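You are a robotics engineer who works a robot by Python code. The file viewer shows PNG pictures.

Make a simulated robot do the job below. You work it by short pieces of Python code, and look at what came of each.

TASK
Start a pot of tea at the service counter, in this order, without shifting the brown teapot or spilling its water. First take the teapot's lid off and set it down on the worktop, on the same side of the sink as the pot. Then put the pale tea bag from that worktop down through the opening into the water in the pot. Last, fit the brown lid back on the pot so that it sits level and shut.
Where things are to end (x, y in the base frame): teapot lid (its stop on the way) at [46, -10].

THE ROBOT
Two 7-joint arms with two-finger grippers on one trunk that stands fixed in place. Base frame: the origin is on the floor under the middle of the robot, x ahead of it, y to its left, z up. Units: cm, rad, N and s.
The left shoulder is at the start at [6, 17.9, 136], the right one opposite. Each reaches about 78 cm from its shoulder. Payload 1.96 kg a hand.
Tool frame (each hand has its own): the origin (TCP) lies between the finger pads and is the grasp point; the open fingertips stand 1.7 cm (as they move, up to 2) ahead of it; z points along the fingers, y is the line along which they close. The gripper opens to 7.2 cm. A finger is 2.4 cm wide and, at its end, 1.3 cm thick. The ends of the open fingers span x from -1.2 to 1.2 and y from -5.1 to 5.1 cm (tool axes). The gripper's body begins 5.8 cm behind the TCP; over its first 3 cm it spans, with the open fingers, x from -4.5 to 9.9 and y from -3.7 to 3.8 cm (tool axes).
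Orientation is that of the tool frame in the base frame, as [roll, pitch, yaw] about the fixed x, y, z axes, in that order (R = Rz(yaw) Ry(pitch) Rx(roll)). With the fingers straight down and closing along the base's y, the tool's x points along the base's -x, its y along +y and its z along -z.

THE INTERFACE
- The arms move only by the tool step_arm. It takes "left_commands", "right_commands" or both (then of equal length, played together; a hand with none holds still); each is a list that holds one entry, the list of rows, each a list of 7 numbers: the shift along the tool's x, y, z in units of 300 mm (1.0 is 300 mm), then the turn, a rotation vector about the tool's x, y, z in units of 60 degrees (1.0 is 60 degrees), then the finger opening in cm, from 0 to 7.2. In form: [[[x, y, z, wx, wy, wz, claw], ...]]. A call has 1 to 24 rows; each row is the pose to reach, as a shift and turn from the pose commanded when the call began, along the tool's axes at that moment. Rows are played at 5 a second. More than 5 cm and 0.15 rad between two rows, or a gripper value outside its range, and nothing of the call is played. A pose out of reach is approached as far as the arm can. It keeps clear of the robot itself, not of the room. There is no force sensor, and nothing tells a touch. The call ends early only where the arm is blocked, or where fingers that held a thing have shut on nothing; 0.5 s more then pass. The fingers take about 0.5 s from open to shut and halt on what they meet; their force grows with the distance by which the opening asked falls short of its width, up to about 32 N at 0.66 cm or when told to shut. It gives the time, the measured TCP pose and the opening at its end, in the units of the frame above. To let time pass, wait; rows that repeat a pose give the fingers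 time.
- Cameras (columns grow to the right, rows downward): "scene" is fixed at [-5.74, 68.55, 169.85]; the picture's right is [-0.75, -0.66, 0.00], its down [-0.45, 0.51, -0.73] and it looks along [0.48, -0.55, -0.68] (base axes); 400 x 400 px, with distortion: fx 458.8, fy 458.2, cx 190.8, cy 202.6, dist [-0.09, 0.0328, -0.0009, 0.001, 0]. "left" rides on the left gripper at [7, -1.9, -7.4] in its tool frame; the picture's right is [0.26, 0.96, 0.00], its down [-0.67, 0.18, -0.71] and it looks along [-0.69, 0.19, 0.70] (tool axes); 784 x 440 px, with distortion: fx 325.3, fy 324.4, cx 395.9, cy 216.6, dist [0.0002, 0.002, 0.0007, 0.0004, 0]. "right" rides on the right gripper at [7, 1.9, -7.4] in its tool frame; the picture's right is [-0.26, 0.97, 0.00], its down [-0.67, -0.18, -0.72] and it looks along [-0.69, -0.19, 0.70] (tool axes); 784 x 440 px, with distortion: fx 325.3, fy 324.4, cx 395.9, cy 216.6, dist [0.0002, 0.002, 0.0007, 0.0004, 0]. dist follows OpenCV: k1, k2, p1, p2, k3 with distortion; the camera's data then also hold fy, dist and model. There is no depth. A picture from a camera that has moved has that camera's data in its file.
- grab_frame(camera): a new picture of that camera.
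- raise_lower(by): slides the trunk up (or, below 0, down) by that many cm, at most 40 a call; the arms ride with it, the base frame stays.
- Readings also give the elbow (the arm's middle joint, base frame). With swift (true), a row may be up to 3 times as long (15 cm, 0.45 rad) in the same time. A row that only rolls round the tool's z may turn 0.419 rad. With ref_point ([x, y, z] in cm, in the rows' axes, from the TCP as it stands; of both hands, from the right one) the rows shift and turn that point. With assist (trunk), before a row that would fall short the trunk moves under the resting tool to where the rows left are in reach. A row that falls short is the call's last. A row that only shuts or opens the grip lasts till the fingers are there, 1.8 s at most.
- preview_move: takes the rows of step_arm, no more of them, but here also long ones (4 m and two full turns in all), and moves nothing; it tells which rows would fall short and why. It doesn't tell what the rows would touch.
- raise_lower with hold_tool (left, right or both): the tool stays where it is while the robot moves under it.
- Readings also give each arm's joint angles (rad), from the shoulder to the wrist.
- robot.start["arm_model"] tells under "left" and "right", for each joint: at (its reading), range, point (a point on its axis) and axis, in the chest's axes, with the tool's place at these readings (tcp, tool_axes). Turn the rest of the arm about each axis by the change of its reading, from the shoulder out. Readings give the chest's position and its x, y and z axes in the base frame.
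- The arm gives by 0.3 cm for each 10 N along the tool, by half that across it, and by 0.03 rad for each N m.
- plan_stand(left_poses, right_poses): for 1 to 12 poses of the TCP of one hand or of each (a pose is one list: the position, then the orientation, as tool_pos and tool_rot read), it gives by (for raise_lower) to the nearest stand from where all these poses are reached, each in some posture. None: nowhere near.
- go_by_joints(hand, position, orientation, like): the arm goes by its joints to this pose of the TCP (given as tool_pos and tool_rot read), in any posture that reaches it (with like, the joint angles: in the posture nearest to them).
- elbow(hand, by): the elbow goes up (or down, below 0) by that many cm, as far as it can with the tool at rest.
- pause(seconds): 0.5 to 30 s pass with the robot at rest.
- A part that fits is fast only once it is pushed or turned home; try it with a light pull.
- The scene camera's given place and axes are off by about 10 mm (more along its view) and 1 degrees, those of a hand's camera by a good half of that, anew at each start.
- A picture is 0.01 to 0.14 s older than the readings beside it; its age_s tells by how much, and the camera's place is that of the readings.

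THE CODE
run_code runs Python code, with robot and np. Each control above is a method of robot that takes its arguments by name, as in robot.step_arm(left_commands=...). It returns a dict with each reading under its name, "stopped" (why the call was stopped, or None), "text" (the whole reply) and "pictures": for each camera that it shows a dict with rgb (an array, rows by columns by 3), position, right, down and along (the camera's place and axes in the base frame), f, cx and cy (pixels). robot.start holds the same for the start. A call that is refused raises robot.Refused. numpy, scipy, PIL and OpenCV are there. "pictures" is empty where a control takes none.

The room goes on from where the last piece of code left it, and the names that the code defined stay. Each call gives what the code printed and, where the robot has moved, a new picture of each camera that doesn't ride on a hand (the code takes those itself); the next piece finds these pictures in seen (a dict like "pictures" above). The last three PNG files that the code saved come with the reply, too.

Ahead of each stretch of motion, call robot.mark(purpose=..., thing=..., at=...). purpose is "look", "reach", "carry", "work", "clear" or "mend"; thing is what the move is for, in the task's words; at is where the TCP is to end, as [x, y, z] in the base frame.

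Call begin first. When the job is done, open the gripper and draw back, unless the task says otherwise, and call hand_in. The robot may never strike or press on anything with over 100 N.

Request:
begin()

```text
The code runs in /workdir/runs/start0.
t: 0.0
left_tool_pos: [32.41, 27.88, 128.88]
left_tool_rot: [3.141, 0.001, -3.141]
left_width: 7.23
left_joint angles: [0.358, -0.099, -0.003, 2.295, 0.0, 0.948, -0.361]
left_elbow: [6.64, 18.12, 163.22]
right_tool_pos: [33.86, -2.66, 121.96]
right_tool_rot: [-3.141, -0.001, 3.141]
right_width: 7.19
right_joint angles: [-0.531, 0.183, -0.033, 2.231, 0.007, 0.726, 0.494]
right_elbow: [13.02, -13.86, 161.71]
trunk travel left (down, up): [-90.5, 8.5]
chest position: [0.1, 0.1, 135.87]
chest axes: [[1.0, 0.0004, -0.001], [-0.0004, 1.0, -0.0006], [0.001, 0.0006, 1.0]]
at 0 s; pictures: scene
```

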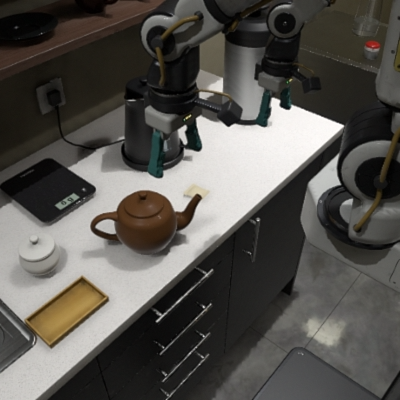

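```python
from PIL import Image
import cv2, json
print(robot.start.keys())
print(robot.start['text'])
print(robot.start['arm_model'])
P={}
for c in ['scene','left','right']:
    r=robot.grab_frame(camera=c)
    p=r['pictures'][c]; P[c]=p
    print(c,{k:v for k,v in p.items() if k!='rgb'})
    im=Image.fromarray(p['rgb'])
    if c=='scene': im=im.resize((1200,1200),Image.LANCZOS)
    im.save(f'{c}0.png')
```

```text
dict_keys(['stopped', 'text', 't', 'left_tool_pos', 'left_tool_rot', 'left_width', 'left_joint angles', 'left_elbow', 'right_tool_pos', 'right_tool_rot', 'right_width', 'right_joint angles', 'right_elbow', 'trunk travel left (down, up)', 'chest position', 'chest axes', 'pictures', 'arm_model'])
t: 0.0
left_tool_pos: [32.41, 27.88, 128.88]
left_tool_rot: [3.141, 0.001, -3.141]
left_width: 7.23
left_joint angles: [0.358, -0.099, -0.003, 2.295, 0.0, 0.948, -0.361]
left_elbow: [6.64, 18.12, 163.22]
right_tool_pos: [33.86, -2.66, 121.96]
right_tool_rot: [-3.141, -0.001, 3.141]
right_width: 7.19
right_joint angles: [-0.531, 0.183, -0.033, 2.231, 0.007, 0.726, 0.494]
right_elbow: [13.02, -13.86, 161.71]
trunk travel left (down, up): [-90.5, 8.5]
chest position: [0.1, 0.1, 135.87]
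chest axes: [[1.0, 0.0004, -0.001], [-0.0004, 1.0, -0.0006], [0.001, 0.0006, 1.0]]
{'left': {'at': [0.35762, -0.10001, -0.00367, 2.29441, -0.00035, 0.94719, -0.36076], 'range': [[-2.25147, 2.25147], [-0.31416, 2.70526], [-2.56563, 2.56563], [0.03491, 2.56563], [-2.86234, 2.86234], [-2.00713, 0.95993], [-3.00197, 3.00197]], 'point': [[5.88, 17.78, -9.94], [5.87, 17.77, 0.06], [5.11, 17.49, 8.11], [6.54, 18.03, 27.26], [16.04, 21.62, 24.23], [32.21, 27.73, 11.81], [32.22, 27.74, 4.81]], 'axis': [[-0.001, -0.0006, 1.0], [-0.3501, 0.9367, 0.0002], [0.0945, 0.0355, -0.9949], [-0.3535, 0.9354, -0.0001], [-0.76, -0.2871, 0.5831], [-0.3534, 0.9355, 0.0001], [-0.001, -0.0005, 1.0]], 'slides': [False, False, False, False, False, False, False], 'tcp': [32.23, 27.74, -6.99], 'tool_axes': [[-1.0, -0.0004, -0.001], [-0.0004, 1.0, 0.0005], [0.001, 0.0005, -1.0]]}, 'right': {'at': [-0.5311, 0.18413, -0.03281, 2.23105, 0.00628, 0.72588, 0.4948], 'range': [[-2.25147, 2.25147], [-0.31416, 2.70526], [-2.56563, 2.56563], [0.03491, 2.56563], [-2.86234, 2.86234], [-2.00713, 0.95993], [-3.00197, 3.00197]], 'point': [[5.88, -17.93, -9.97], [5.87, -17.94, 0.03], [7.14, -17.19, 8.0], [13.09, -13.83, 25.95], [21.22, -9.43, 20.77], [33.7, -2.74, 4.87], [33.72, -2.75, -2.13]], 'axis': [[0.001, 0.0006, -1.0], [-0.5065, 0.8622, 0.0], [0.1569, 0.0921, 0.9833], [-0.4783, 0.8782, -0.006], [0.5862, 0.3142, -0.7467], [-0.4742, 0.8804, -0.0018], [0.0024, -0.0007, -1.0]], 'slides': [False, False, False, False, False, False, False], 'tcp': [33.75, -2.76, -13.93], 'tool_axes': [[-1.0, 0.0007, -0.0024], [0.0007, 1.0, -0.0007], [0.0024, -0.0007, -1.0]]}}
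scene {'position': array([ -5.74,  68.55, 169.85]), 'right': array([-0.7517, -0.6595,  0.    ]), 'down': array([-0.4495,  0.5124, -0.7317]), 'along': array([ 0.4826, -0.55  , -0.6816]), 'f': 458.8, 'cx': 190.8, 'cy': 202.6, 'fy': 458.2, 'dist': array([-0.09  ,  0.0328, -0.0009,  0.001 ,  0.    ]), 'model': 'radial', 'age_s': 0.081}
left {'position': array([ 25.5 ,  25.85, 136.28]), 'right': array([-0.2635,  0.9647,  0.0013]), 'down': array([0.6746, 0.1834, 0.715 ]), 'along': array([ 0.6895,  0.1893, -0.6991]), 'f': 325.3, 'cx': 395.9, 'cy': 216.6, 'fy': 324.4, 'dist': array([0.0002, 0.002 , 0.0007, 0.0004, 0.    ]), 'model': 'radial', 'age_s': 0.048}
right {'position': array([ 26.92,  -0.77, 129.25]), 'right': array([ 0.2635,  0.9647, -0.0023]), 'down': array([ 0.6729, -0.1821,  0.717 ]), 'along': array([ 0.6912, -0.1904, -0.6971]), 'f': 325.3, 'cx': 395.9, 'cy': 216.6, 'fy': 324.4, 'dist': array([0.0002, 0.002 , 0.0007, 0.0004, 0.    ]), 'model': 'radial', 'age_s': 0.04}
at 0 s; pictures: scene0.png, left0.png, right0.png
```

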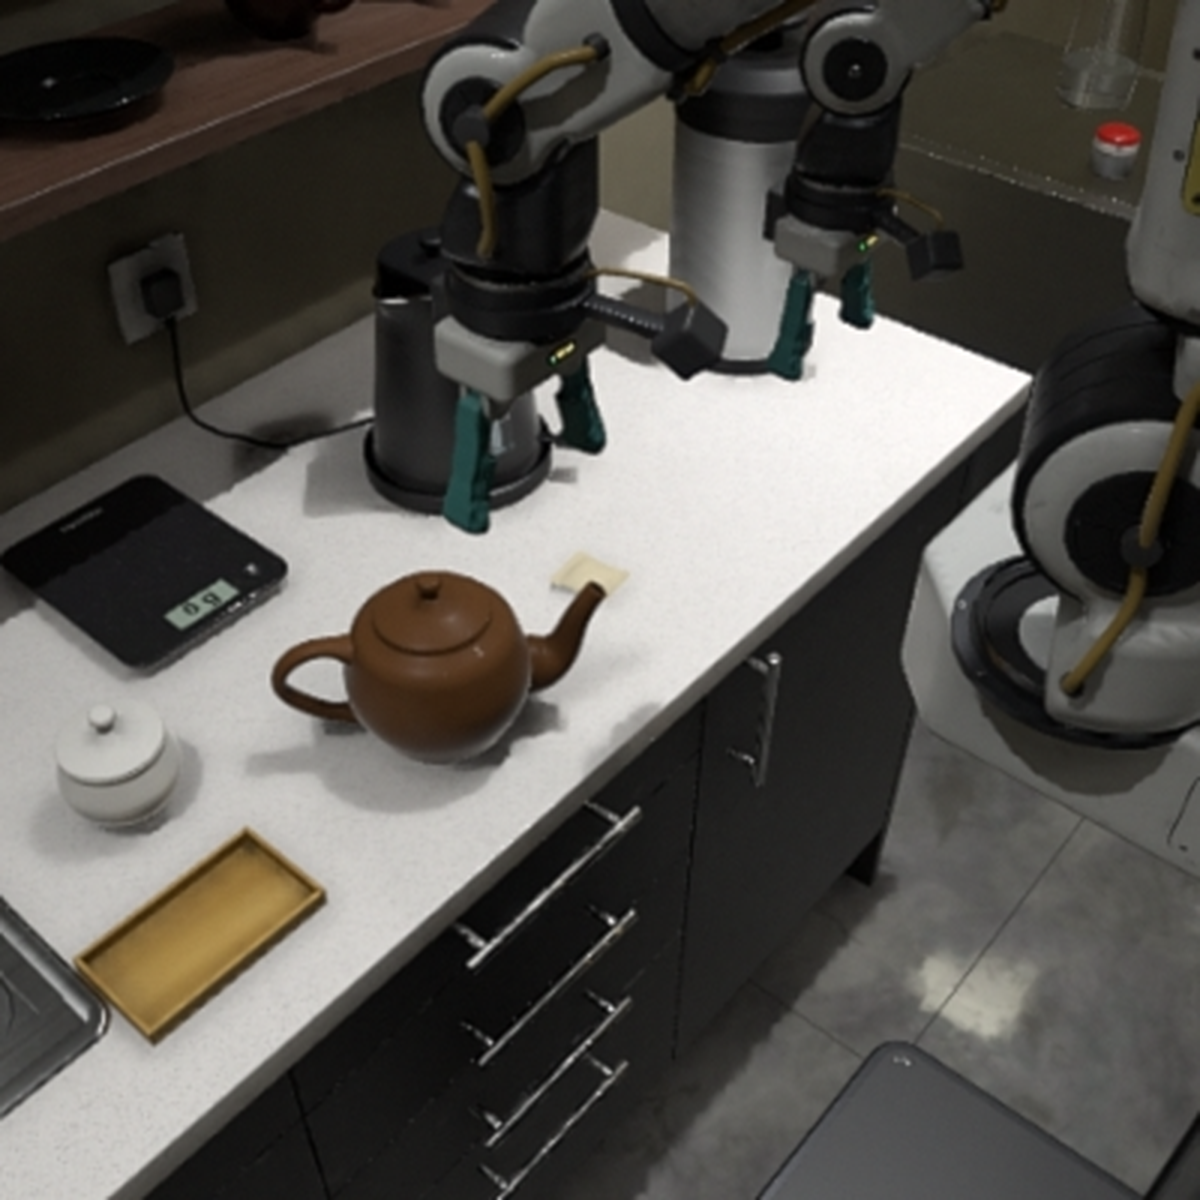

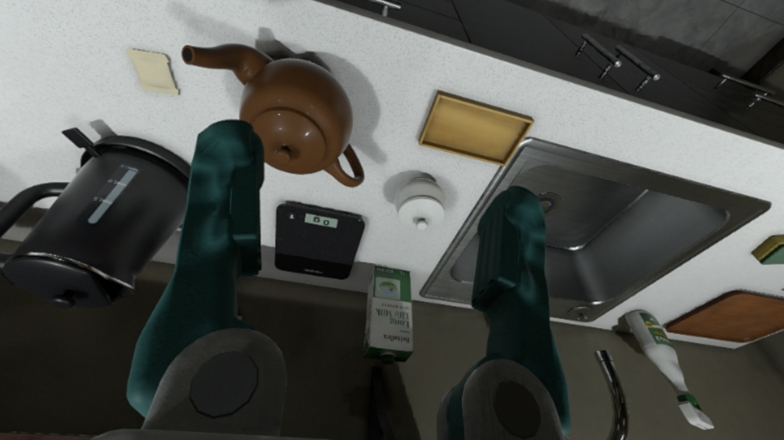

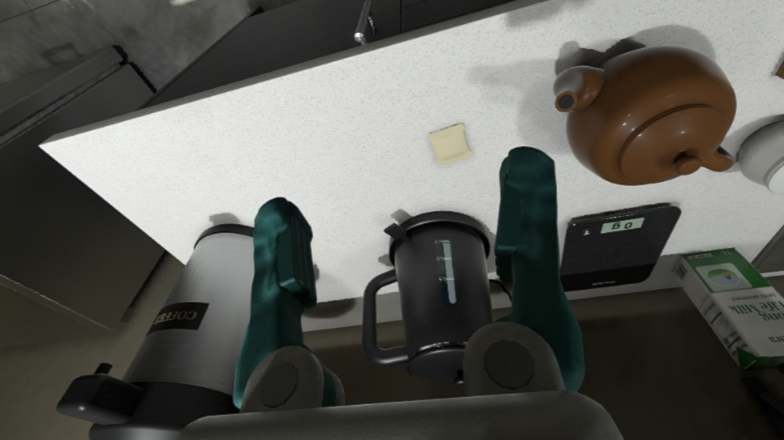

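```python
from scipy.spatial.transform import Rotation as Rot
def K(p): return np.array([[p['f'],0,p['cx']],[0,p.get('fy',p['f']),p['cy']],[0,0,1.]])
def axes(p):
    M=np.array([p['right'],p['down'],p['along']],float).T
    u,s,vt=np.linalg.svd(M); return u@vt
def ray(p,uv):
    n=cv2.undistortPoints(np.array([[uv]],float),K(p),np.array(p['dist'],float))[0,0]
    d=axes(p)@np.array([n[0],n[1],1.]); return np.array(p['position'],float),d/np.linalg.norm(d)
def proj(p,X):
    X=np.atleast_2d(np.array(X,float)); Xc=(X-np.array(p['position']))@axes(p)
    uv,_=cv2.projectPoints(Xc,np.zeros(3),np.zeros(3),K(p),np.array(p['dist'],float)); return uv[:,0]
def tri(obs):
    A=np.zeros((3,3));b=np.zeros(3)
    for p,uv in obs:
        o,d=ray(p,uv);M=np.eye(3)-np.outer(d,d);A+=M;b+=M@o
    X=np.linalg.solve(A,b)
    return X,[np.round(proj(p,X)[0]-np.array(uv),1) for p,uv in obs]
def onz(p,uv,z):
    o,d=ray(p,uv); return o+d*(z-o[2])/d[2]
def crop(p,box,s,name,grid=10,gain=1.0):
    x0,y0,x1,y1=box
    a=p['rgb'][y0:y1,x0:x1]
    if gain!=1.0: a=(255*(a/255.)**(1/gain)).astype(np.uint8)
    im=cv2.resize(a,None,fx=s,fy=s,interpolation=cv2.INTER_CUBIC)
    if grid:
        for x in range((x0//grid+1)*grid,x1,grid):
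            X=int((x-x0+.5)*s); cv2.line(im,(X,0),(X,8),(255,0,0),1); cv2.putText(im,str(x),(X-12,20),0,0.35,(255,0,0),1)
        for y in range((y0//grid+1)*grid,y1,grid):
            Y=int((y-y0+.5)*s); cv2.line(im,(0,Y),(8,Y),(255,0,0),1); cv2.putText(im,str(y),(10,Y+4),0,0.35,(255,0,0),1)
    if name: Image.fromarray(im).save(name)
    return im
crop(P['scene'],(80,170,220,270),8,'a.png',gain=1.4)
crop(P['left'],(110,30,380,200),5,'b.png',gain=1.4)
crop(P['right'],(410,30,760,200),4,'c.png',gain=1.4,grid=20)
```

```text
at 0 s; pictures: a.png, b.png, c.png
```

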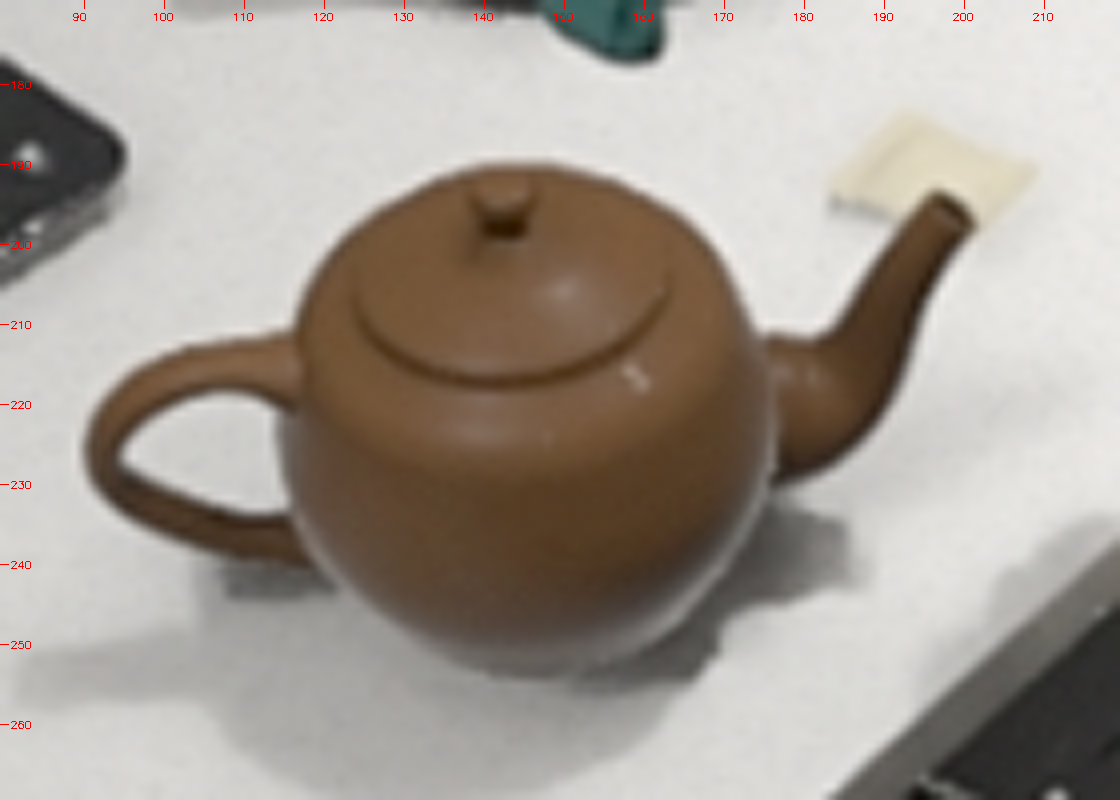

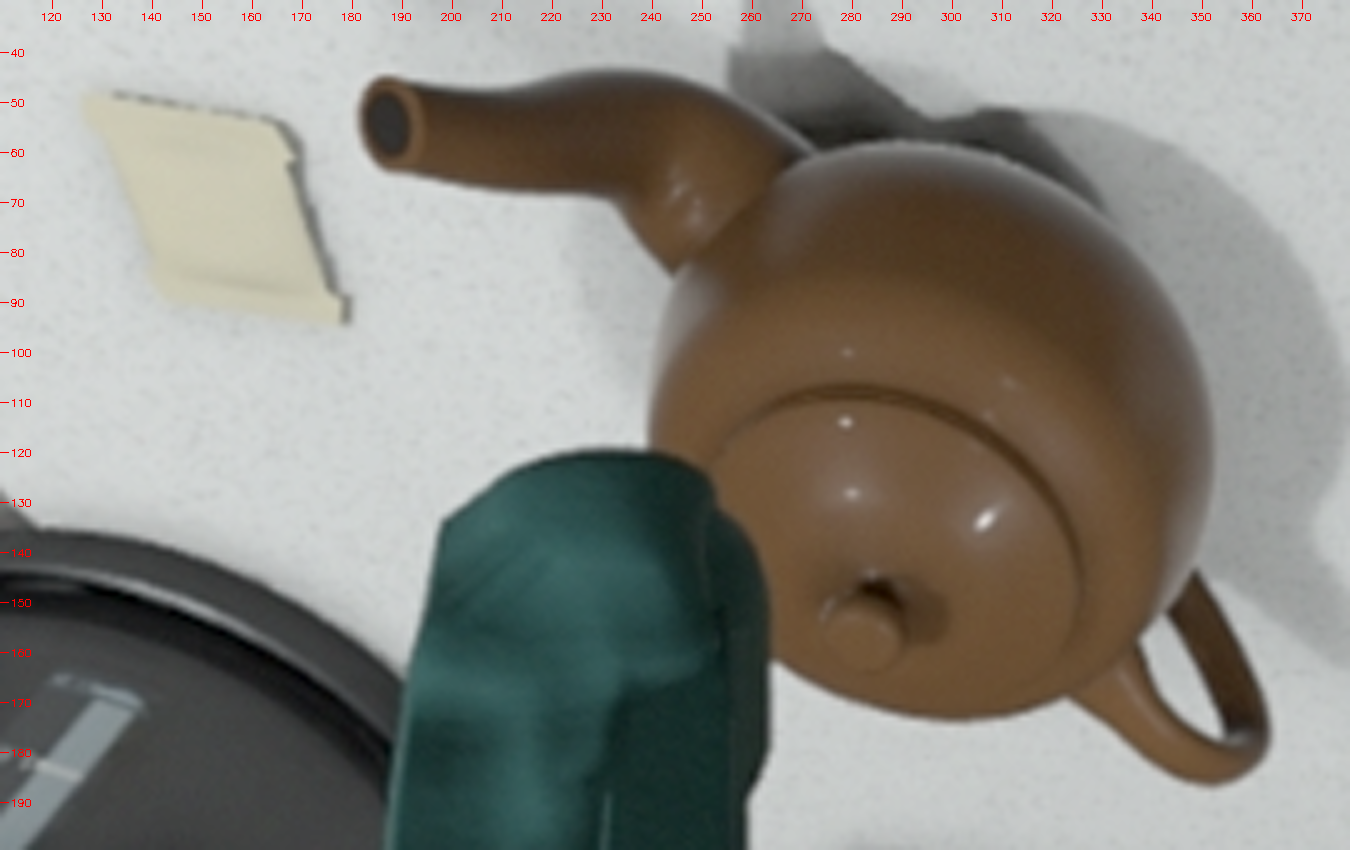

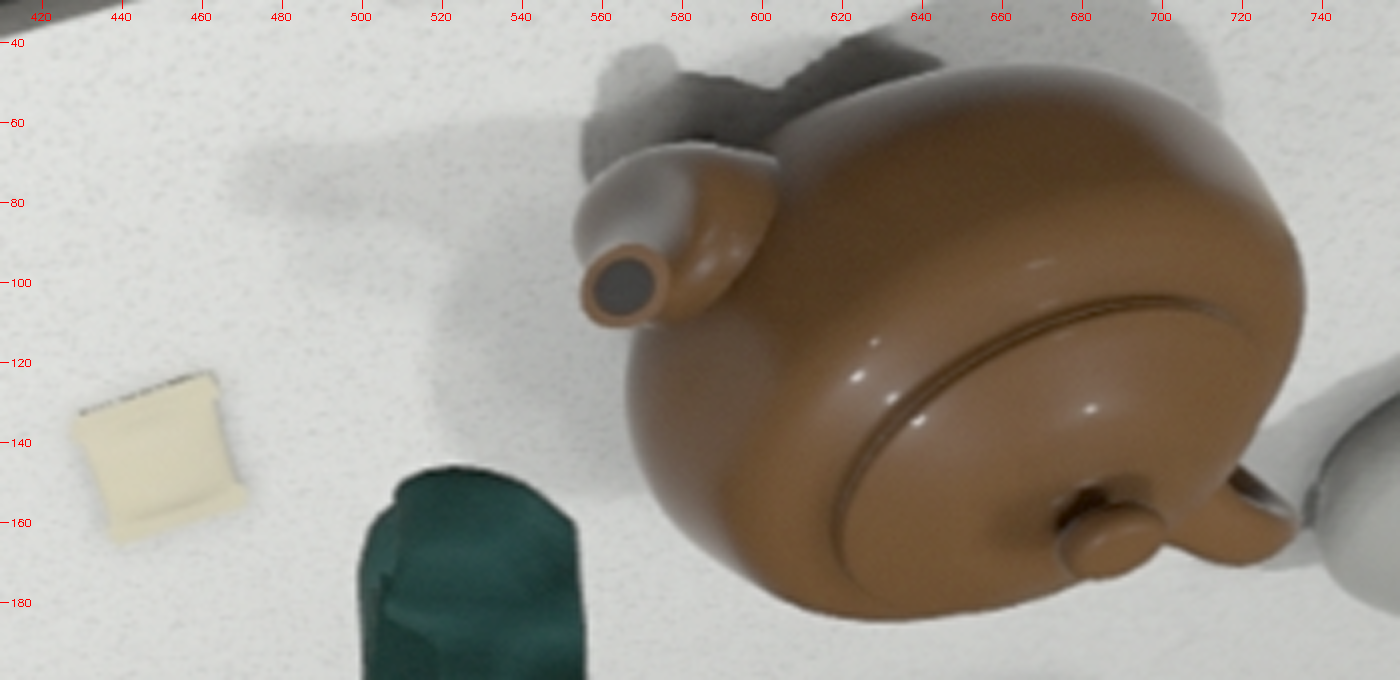

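```python
S,L,R=P['scene'],P['left'],P['right']
feat={'knobtop':[(S,(142,193.3)),(L,(282.5,157)),(R,(689,165))],
'spout':[(S,(198.5,196)),(L,(187.4,54.4)),(R,(565.6,101))],
'bag_nl':[(L,(166,54)),(R,(462,123))],
'bag_nr':[(S,(209.5,190.5)),(L,(126,49)),(R,(427,134.5))],
'bag_fl':[(S,(183,193)),(L,(178.5,94)),(R,(471.5,155.5))],
'bag_fr':[(S,(192.5,183.5)),(L,(142,90)),(R,(437.5,166))],
'tray_1':[(S,(108.6,298.5)),(L,(438,90))],
'tray_2':[(S,(82,276)),(L,(418,144))],
'tray_3':[(S,(25,320)),(L,(505,166))],
'tray_4':[(S,(51,345)),(L,(534,119))],
'corner':[(S,(344,125)),(R,(39,146))],
'sugar':[(S,(34,238)),(L,(421.5,225))],
}
for k,o in feat.items():
    X,e=tri(o); print(k,np.round(X,2),e)
    if len(o)==3:
        print('   LR',tri(o[1:]))
```

```text
knobtop [ 50.66  19.76 104.79] [array([ 1.2, -3.5]), array([6.7, 3.1]), array([-4.9, -6.5])]
   LR (array([ 49.80532655,  19.17971321, 106.09811756]), [array([-1. ,  2.9]), array([ 0.2, -4. ])])
spout [ 43.01   9.75 101.77] [array([ 1.9, -3.4]), array([10.5,  7.6]), array([-3.4, -8.1])]
   LR (array([ 42.29050273,   9.43884383, 103.35362312]), [array([-1.1,  5.5]), array([ 0.2, -6.7])])
bag_nl [48.24  1.64 92.95] [array([-1.1,  5.3]), array([-0.2, -5.7])]
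bag_nr [49.93 -3.17 90.79] [array([ 2.1, -2.8]), array([9.9, 7.1]), array([-2.2, -5.4])]
   LR (array([48.62615095, -2.80896124, 93.25259317]), [array([-0.9,  4.6]), array([-0.3, -4.6])])
bag_fl [54.71  2.14 90.78] [array([ 1.5, -3.2]), array([7.6, 5.3]), array([-2.5, -6. ])]
   LR (array([53.30238338,  2.24226882, 93.16693402]), [array([-1.2,  4.1]), array([-0.1, -4.5])])
bag_fr [55.55 -2.77 90.51] [array([ 1.9, -3.4]), array([9.3, 5.4]), array([-2.3, -5.4])]
   LR (array([53.90129538, -2.39620778, 93.18322606]), [array([-1.1,  3.7]), array([-0.1, -3.9])])
tray_1 [44.39 37.51 89.52] [array([0.6, 0.4]), array([0. , 1.1])]
tray_2 [53.68 37.45 89.49] [array([-0.5, -0.4]), array([ 0.1, -0.9])]
tray_3 [52.9  52.85 90.79] [array([-1.4, -1.3]), array([ 0.3, -2.2])]
tray_4 [43.95 52.74 90.95] [array([-0.5, -0.4]), array([ 0.1, -0.8])]
corner [ 39.45 -59.11  87.7 ] [array([ 0.8, -0.9]), array([ 3.3, -0.7])]
sugar [63.68 40.99 97.89] [array([-0.9, -1.5]), array([ 0.5, -2.1])]
at 0 s; pictures: none, as the robot has not moved
```

```python
for nm,p,uv in [('kettle base front',R,(440,211)),('kettle base L',R,(489,238)),('kettle base R',R,(389,250)),('switch',R,(388,229)),('urn base',R,(228,225)),('urn base2',R,(195,245)),('edge',R,(300,66)),('edge',R,(500,7))]:
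    print(nm,np.round(onz(p,uv,91.5),1))
print('stop in pics',proj(S,[46,-10,91]),proj(R,[46,-10,91]))
D=[np.pi,0,np.pi]
print(robot.plan_stand(left_poses=[[50.3,19.5,105]+D,[50.3,19.5,114]+D,[46,-10,95]+D,[46,-10,108]+D,[52,0,92.5]+D,[50,0,110]+D])['text'])
print(robot.plan_stand(right_poses=[[50.3,19.5,105]+D,[50.3,19.5,114]+D,[46,-10,95]+D,[52,0,92.5]+D])['text'])
state=dict(robot.start)
def pose(h,st=None):
    st=st or state
    return np.array(st[h+'_tool_pos'],float),Rot.from_euler('xyz',st[h+'_tool_rot'])
DOWN=Rot.from_euler('xyz',D)
def ori(yaw=0,tilt=0):
    # tilt>0: fingers lean forward (away from camera side)
    return Rot.from_euler('z',yaw,degrees=True)*Rot.from_euler('y',-tilt,degrees=True)*DOWN
from scipy.interpolate import PchipInterpolator
def mkrows(h,wps,n,w0=None,ease=True):
    p0,R0=pose(h)
    if w0 is None: w0=grip[h]
    V=[np.r_[0,0,0,0,0,0,w0]]
    for p,Rr,w in wps:
        V.append(np.r_[R0.inv().apply(np.array(p,float)-p0),(R0.inv()*Rr).as_rotvec(),w])
    V=np.array(V)
    d=np.maximum(np.linalg.norm(np.diff(V[:,:3],axis=0),axis=1),25*np.linalg.norm(np.diff(V[:,3:6],axis=0),axis=1))+1e-3
    s=np.r_[0,np.cumsum(d)]/d.sum()
    t=np.arange(1,n+1)/n
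    if ease: t=0.35*t+0.65*(0.5-0.5*np.cos(np.pi*t))
    Q=PchipInterpolator(s,V)(np.clip(t,0,1))
    Q[:,:3]/=30; Q[:,3:6]/=np.pi/3; Q[:,6]=np.clip(Q[:,6],0,7.2)
    return [Q.tolist()]
grip={'left':7.2,'right':7.2}
def go(left=None,right=None,**kw):
    global state
    a={}
    if left: a['left_commands']=left
    if right: a['right_commands']=right
    r=robot.step_arm(**a,**kw)
    if left: grip['left']=left[0][-1][6]
    if right: grip['right']=right[0][-1][6]
    state.update(r); print(r['text']); return r
shots=[]
for c in ['scene','left','right']: shots.append(dict(cam=c,p=P[c],st=dict(robot.start),tag='start'))
def shot(c,tag,save=True):
    r=robot.grab_frame(camera=c); p=r['pictures'][c]
    st=dict(state); st.update({k:v for k,v in r.items() if k!='pictures'})
    shots.append(dict(cam=c,p=p,st=st,tag=tag))
    if save: Image.fromarray(p['rgb']).save(f'{c}_{tag}.png')
    return p
lr=mkrows('left',[([45.5,21,115],ori(0),4.5)],12)
rr=mkrows('right',[([31,-31,116],ori(50),7.2)],12)
print(robot.preview_move(left_commands=lr,right_commands=rr)['text'])
print(tri([(S,(262,3)),(R,(75,405))]))
for z in [110,115,118,120,122]: print(z,onz(R,(70,405),z))
```

```text
kettle base front [65.  -3.8 91.5]
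kettle base L [74.   3.5 91.5]
kettle base R [ 72.6 -14.7  91.5]
switch [ 67.  -13.2  91.5]
urn base [ 58.8 -39.4  91.5]
urn base2 [ 61.9 -48.6  91.5]
edge [ 37.9 -15.1  91.5]
edge [38.   6.9 91.5]
stop in pics [[239.35781043 180.77858233]] [[366.30029943 116.06552741]]
by: -30.0
by: None
every row is in reach
(array([ 85.95152933, -82.64822986, 109.85695664]), [array([11.3, -0.5]), array([25.2,  1.4])])
110 [ 82.93866929 -87.10778137 110.        ]
115 [ 68.38836558 -64.68238361 115.        ]
118 [ 59.65818335 -51.22714496 118.        ]
120 [ 53.83806187 -42.25698585 120.        ]
122 [ 48.01794038 -33.28682675 122.        ]
at 0 s; pictures: scene
```

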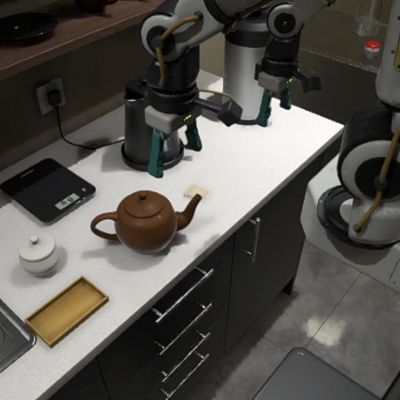

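```python
def eul(Rr): return Rr.as_euler('xyz').tolist()
pts=[[50.3,19.5,105],[50.3,19.5,114],[46,-10,95],[46,-10,108],[52,0,92.5],[50,0,110]]
for p in pts:
    print(p,[robot.plan_stand(left_poses=[p+eul(ori(-15,t))])['text'] for t in [0,5,10,20]], [robot.plan_stand(right_poses=[p+eul(ori(25,t))])['text'] for t in [0,10,20,30]])
def prev(h,wps):
    p0,R0=pose(h); rows=[]
    for p,Rr in wps: rows.append(np.r_[R0.inv().apply(np.array(p,float)-p0)/30,(R0.inv()*Rr).as_rotvec()/(np.pi/3),4].tolist())
    return robot.preview_move(**{h+'_commands':[rows]})['text']
print(prev('left',[(p,ori(0)) for p in pts]))
```

```text
[50.3, 19.5, 105] ['by: 0.0', 'by: 0.0', 'by: 0.0', 'by: 0.0'] ['by: None', 'by: -10.0', 'by: -10.0', 'by: -10.0']
[50.3, 19.5, 114] ['by: 0.0', 'by: 0.0', 'by: 0.0', 'by: 0.0'] ['by: None', 'by: 0.0', 'by: 0.0', 'by: 0.0']
[46, -10, 95] ['by: -30.0', 'by: -30.0', 'by: -30.0', 'by: -40.0'] ['by: 0.0', 'by: 0.0', 'by: 0.0', 'by: 0.0']
[46, -10, 108] ['by: -20.0', 'by: -20.0', 'by: -20.0', 'by: -30.0'] ['by: 0.0', 'by: 0.0', 'by: 0.0', 'by: 0.0']
[52, 0, 92.5] ['by: -20.0', 'by: -20.0', 'by: -20.0', 'by: -10.0'] ['by: -20.0', 'by: -20.0', 'by: -10.0', 'by: -10.0']
[50, 0, 110] ['by: 0.0', 'by: 0.0', 'by: 0.0', 'by: 0.0'] ['by: 0.0', 'by: 0.0', 'by: 0.0', 'by: 0.0']
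left hand would fall short: row 3, 4 (row 3: the arm would meet the other arm; short by 4.4 cm and 0.0 rad; another posture of the arm reaches the last pose; with assist the robot looks for a place from which the rows are in reach)
at 0 s; pictures: scene
```

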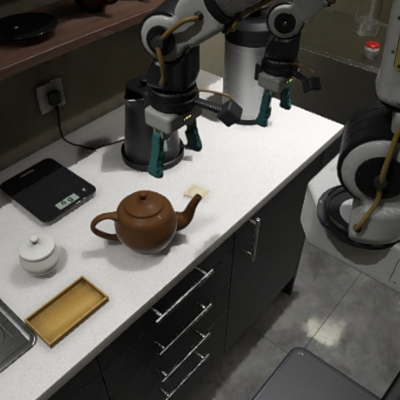

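```python
robot.mark(purpose='reach',thing='teapot lid',at=[50.3,19.5,105.3])
lr=mkrows('left',[([45.5,21,115],ori(0),5.0)],12)
rr=mkrows('right',[([31,-31,116],ori(50),7.2)],12)
go(lr,rr)
L1=shot('left','1');R1=shot('right','1');S1=shot('scene','1',False)
```

```text
t: 3.8
left_tool_pos: [45.38, 21.01, 114.9]
left_tool_rot: [-3.141, 0.003, -3.138]
left_width: 4.86
left_joint angles: [0.141, 0.574, 0.072, 1.92, -0.063, 0.644, -0.028]
left_elbow: [23.26, 20.06, 157.04]
right_tool_pos: [30.9, -31.16, 116.15]
right_tool_rot: [-3.141, 0.001, -2.269]
right_width: 7.19
right_joint angles: [0.279, 0.274, -0.216, 2.391, 0.127, 0.487, -1.473]
right_elbow: [15.76, -21.44, 160.95]
left joints allow a turn about the tool's z of: [3.491, -3.665]
right joints allow a turn about the tool's z of: [5.236, -2.618]
trunk travel left (down, up): [-90.5, 8.5]
chest position: [0.22, 0.09, 135.88]
chest axes: [[1.0, 0.0, -0.0016], [0.0, 1.0, 0.0002], [0.0016, -0.0002, 1.0]]
at 4 s; pictures: scene, left_1.png, right_1.png
```

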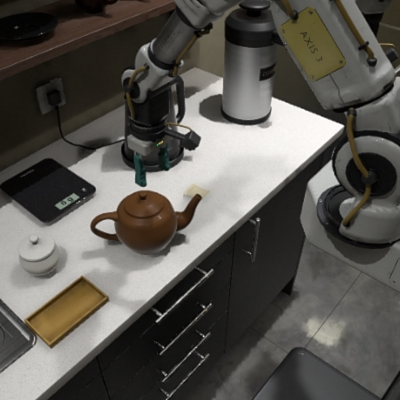

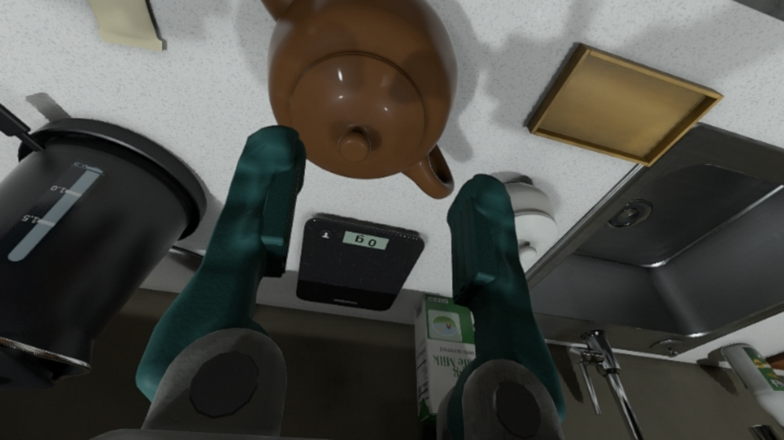

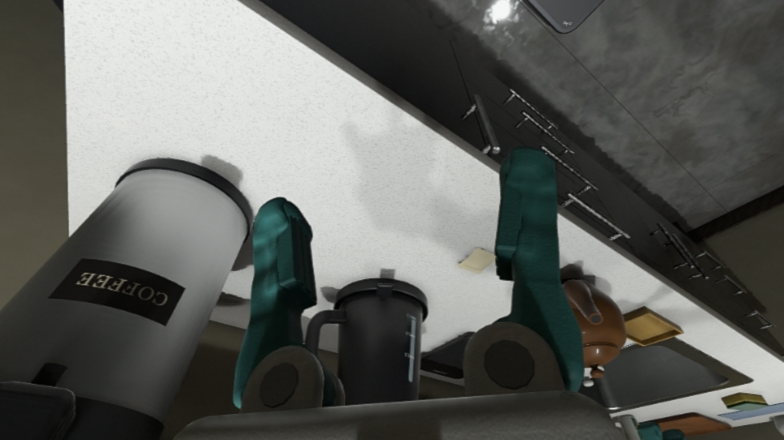

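```python
crop(L1,(250,20,470,210),5,'a.png',gain=1.7)
crop(R1,(440,230,700,400),5,'b.png',gain=1.5)
a=crop(L,(400,80,550,180),6,None,gain=1.3); b=crop(L1,(510,30,735,180),4,None,gain=1.3)
Image.fromarray(np.vstack([a,b])).save('c.png')
```

```text
at 4 s; pictures: a.png, b.png, c.png
```

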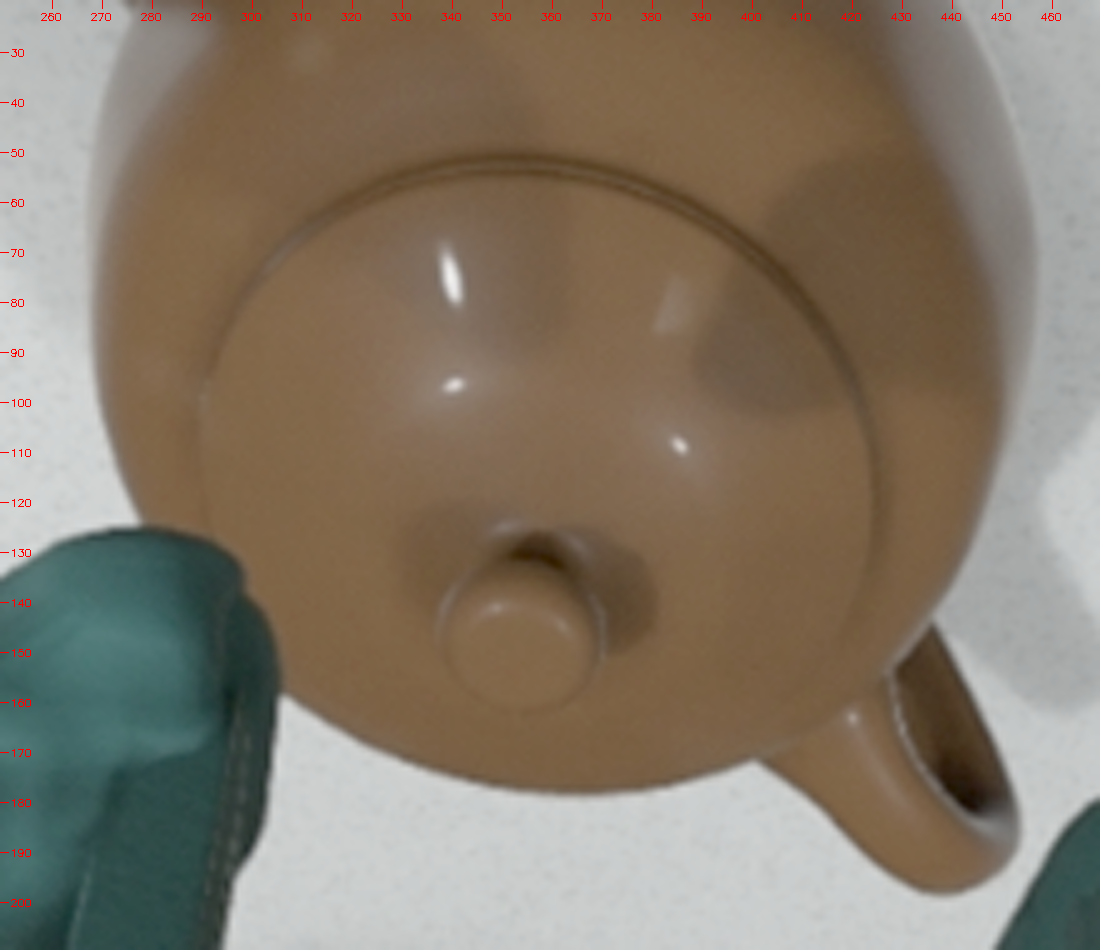

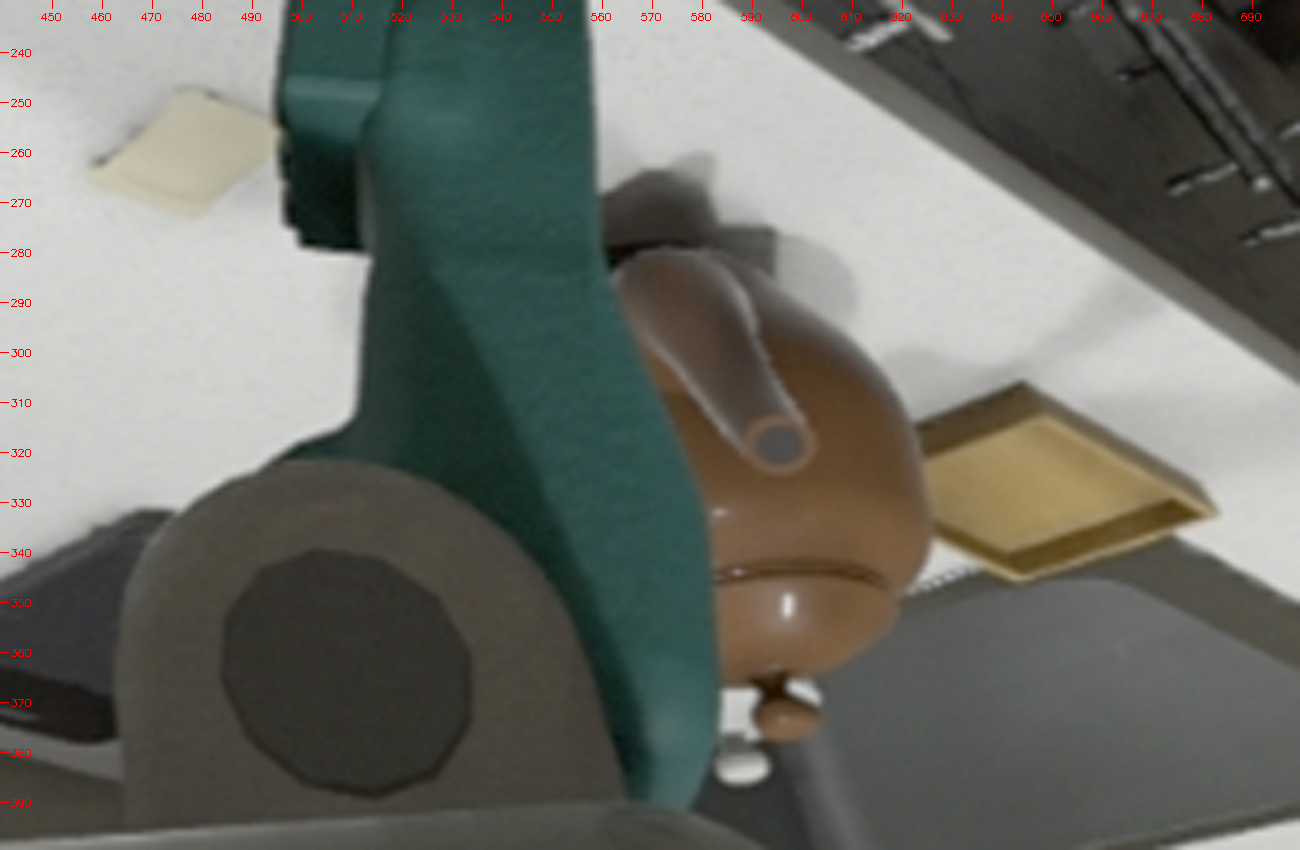

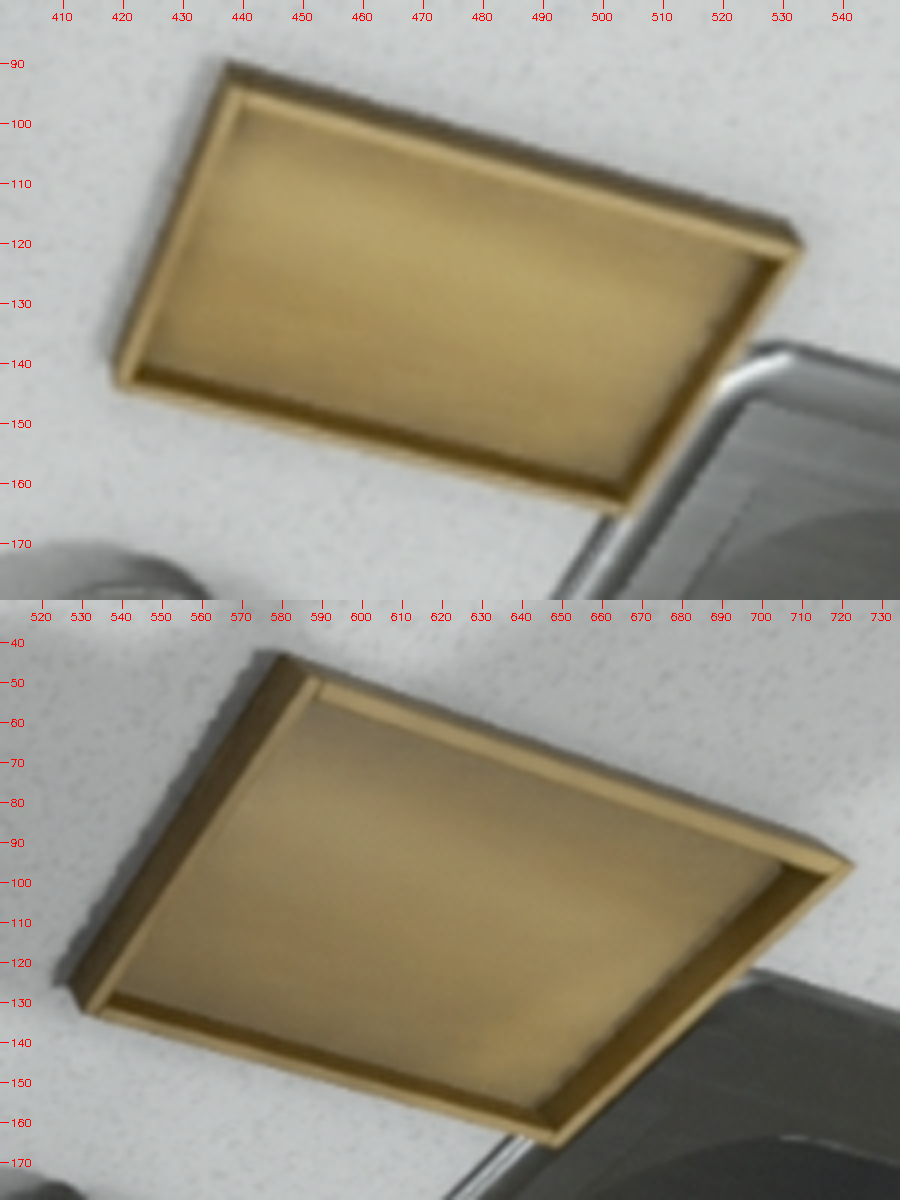

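```python
from scipy.optimize import least_squares
for p,c in [(S,'scene'),(S1,'scene'),(L,'left'),(L1,'left'),(R,'right'),(R1,'right')]: p['cam']=c
cal={c:np.zeros(6) for c in ['scene','left','right']}
def cor(p,cl=None):
    v=(cl or cal)[p['cam']]; A=axes(p); q=dict(p)
    q['position']=np.array(p['position'])+A@v[:3]
    B=A@Rot.from_rotvec(v[3:]).as_matrix(); q['right'],q['down'],q['along']=B.T
    return q
feat={'knob':[(S,(142,194.2)),(L,(282.3,156)),(R,(687.5,164.5)),(L1,(354,147.3)),(R1,(597,373))],
'spout':[(S,(198.5,196)),(L,(187.4,54.4)),(R,(565.6,101)),(R1,(595.2,318.2))],
'bag_nl':[(L,(166,54)),(R,(462,123)),(R1,(476,247.5))],
'bag_nr':[(S,(209.5,190.5)),(L,(126,49)),(R,(427,134.5)),(R1,(457,265))],
'bag_fl':[(S,(183,193)),(L,(178.5,94)),(R,(471.5,155.5)),(L1,(162,51))],
'bag_fr':[(S,(192.5,183.5)),(L,(142,90)),(R,(437.5,166)),(R1,(480,273.5))],
'tray_1':[(S,(108.2,297.2)),(L,(437.2,93)),(L1,(586.3,48.2)),(R1,(648,312))],
'tray_2':[(S,(82,275.6)),(L,(418.7,144)),(L1,(530.7,133.2))],
'tray_3':[(S,(24.5,320)),(L,(504.5,165.8)),(L1,(649.5,166.8)),(R1,(643,346))],
'tray_4':[(S,(50.7,345)),(L,(533.7,120.5)),(L1,(723.3,95.3)),(R1,(683.5,332.5))],
'T_tray_1b':[(L,(437.5,89.5)),(L1,(580.3,42.3)),(R1,(644,305.7))],
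'T_corner':[(S,(344,125)),(R,(39,146))],
'sugar':[(S,(34,238.5)),(L,(421.5,225)),(R1,(588,383))],
}
def BA(feat,extra=None,nextra=0,x_extra=None):
    names=list(feat); cams=list(cal)
    X0=[tri([(cor(p),uv) for p,uv in feat[k]])[0] for k in names]
    pics={}
    for i,k in enumerate(names):
        for p,uv in feat[k]: pics.setdefault(id(p),[p,[],[]]); pics[id(p)][1].append(i); pics[id(p)][2].append(uv)
    Ti=[i for i,k in enumerate(names) if k.startswith('T_')]
    tr=[i for i,k in enumerate(names) if k.startswith('tray')]
    def f(x):
        cl={c:x[6*i:6*i+6] for i,c in enumerate(cams)}; zt=x[18]; ex=x[19:19+nextra]; X=x[19+nextra:].reshape(-1,3); r=[]
        for p,ii,uv in pics.values(): r.append(((proj(cor(p,cl),X[ii])-np.array(uv))/0.7).ravel())
        for c in cams:
            s=1 if c=='scene' else .55
            r.append(cl[c][:3]/(0.8*s)); r.append(cl[c][3:]/(0.014*s))
        r.append((X[Ti,2]-zt)/0.03); r.append((X[tr,2]-X[tr,2].mean())/0.05)
        if extra: r.append(extra(cl,ex))
        return np.concatenate(r)
    x0=np.r_[np.concatenate([cal[c] for c in cams]),91,(x_extra if nextra else []),np.ravel(X0)]
    s=least_squares(f,x0,loss='soft_l1',f_scale=2,x_scale='jac')
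    sd=np.sqrt(np.diag(np.linalg.pinv(s.jac.T@s.jac)))
    for i,c in enumerate(cams): cal[c]=s.x[6*i:6*i+6]; print(c,np.round(cal[c][:3],2),np.round(np.degrees(cal[c][3:]),2),'sd',np.round(sd[6*i:6*i+3],2),np.round(np.degrees(sd[6*i+3:6*i+6]),2))
    print('zt',s.x[18],sd[18],'rms',np.sqrt(np.mean(s.fun**2)),'extra',np.round(s.x[19:19+nextra],2))
    X=s.x[19+nextra:].reshape(-1,3)
    for k,x in zip(names,X):
        if not k.startswith('T_a'): print(k,np.round(x,2),[np.round(proj(cor(p),x)[0]-uv,1).tolist() for p,uv in feat[k]])
    return dict(zip(names,X)),s.x[18]
XX,zt=BA(feat)
def ortho(p,z,xr=(36,80),yr=(-40,60),s=10):
    xs=np.arange(xr[1],xr[0],-1/s); ys=np.arange(yr[1],yr[0],-1/s)
    G=np.stack(np.meshgrid(xs,ys,indexing='ij'),-1); G=np.dstack([G,np.full(G.shape[:2],z)])
    uv=proj(cor(p),G.reshape(-1,3)).reshape(G.shape[0],G.shape[1],2).astype(np.float32)
    return cv2.remap(p['rgb'],uv[...,0],uv[...,1],cv2.INTER_CUBIC),G,uv
Image.fromarray(np.vstack([ortho(p,zt)[0] for p in [L,L1,R,R1]])).save('a.png')
crop(L1,(120,110,320,440),4,'b.png',gain=2);crop(L1,(420,160,600,440),4,'c.png',gain=2)
```

```text
scene [ 0.27 -0.6   0.61] [ 0.41 -0.02  0.8 ] sd [0.54 0.63 0.48] [0.33 0.27 0.32]
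left [0.26 0.32 1.07] [-0.29  0.2  -0.33] sd [0.27 0.29 0.34] [0.18 0.15 0.23]
right [ 0.18 -0.13 -0.59] [0.22 0.02 0.1 ] sd [0.24 0.31 0.35] [0.18 0.21 0.28]
zt 91.62988980510009 0.43017787408691255 rms 4.264577370622417 extra []
knob [ 50.18  19.98 105.87] [[0.2, 0.0], [0.3, -0.1], [0.3, -0.3], [-0.3, 0.0], [-0.7, 0.4]]
spout [ 42.92  10.18 102.77] [[-0.1, 0.2], [0.1, -0.4], [-0.0, -0.0], [-0.4, 0.7]]
bag_nl [50.42  0.95 89.52] [[0.6, 0.8], [-9.3, 0.5], [10.4, -0.4]]
bag_nr [50.06 -2.73 91.66] [[-0.2, 0.5], [-0.2, 0.8], [-0.4, 1.5], [17.1, -17.0]]
bag_fl [54.49  2.66 92.04] [[-0.3, 0.1], [-0.9, 0.5], [-0.0, -0.0], [0.4, -0.3]]
bag_fr [54.03 -0.95 93.56] [[0.6, -1.1], [-0.2, -0.6], [8.7, -0.9], [-13.4, 0.4]]
tray_1 [44.11 37.18 93.06] [[0.5, -0.6], [0.4, 0.1], [0.1, -0.0], [-0.1, 0.3]]
tray_2 [52.46 37.26 93.08] [[0.2, 0.1], [-0.1, -0.0], [0.1, 0.2]]
tray_3 [52.57 52.03 93.09] [[-0.3, -0.0], [0.3, -0.2], [-0.3, -0.1], [-0.0, -0.1]]
tray_4 [44.15 51.93 93.08] [[-0.3, -0.1], [-0.2, -0.4], [0.1, 0.2], [-0.1, -0.4]]
T_tray_1b [44.12 37.27 91.63] [[-0.2, -0.8], [0.1, 0.4], [0.0, 0.0]]
T_corner [ 37.66 -53.98  91.63] [[-0.1, 0.2], [-0.1, 0.0]]
sugar [ 62.22  40.61 100.51] [[-0.1, 0.4], [-0.3, -0.0], [0.0, 0.2]]
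at 4 s; pictures: a.png, b.png, c.png
```

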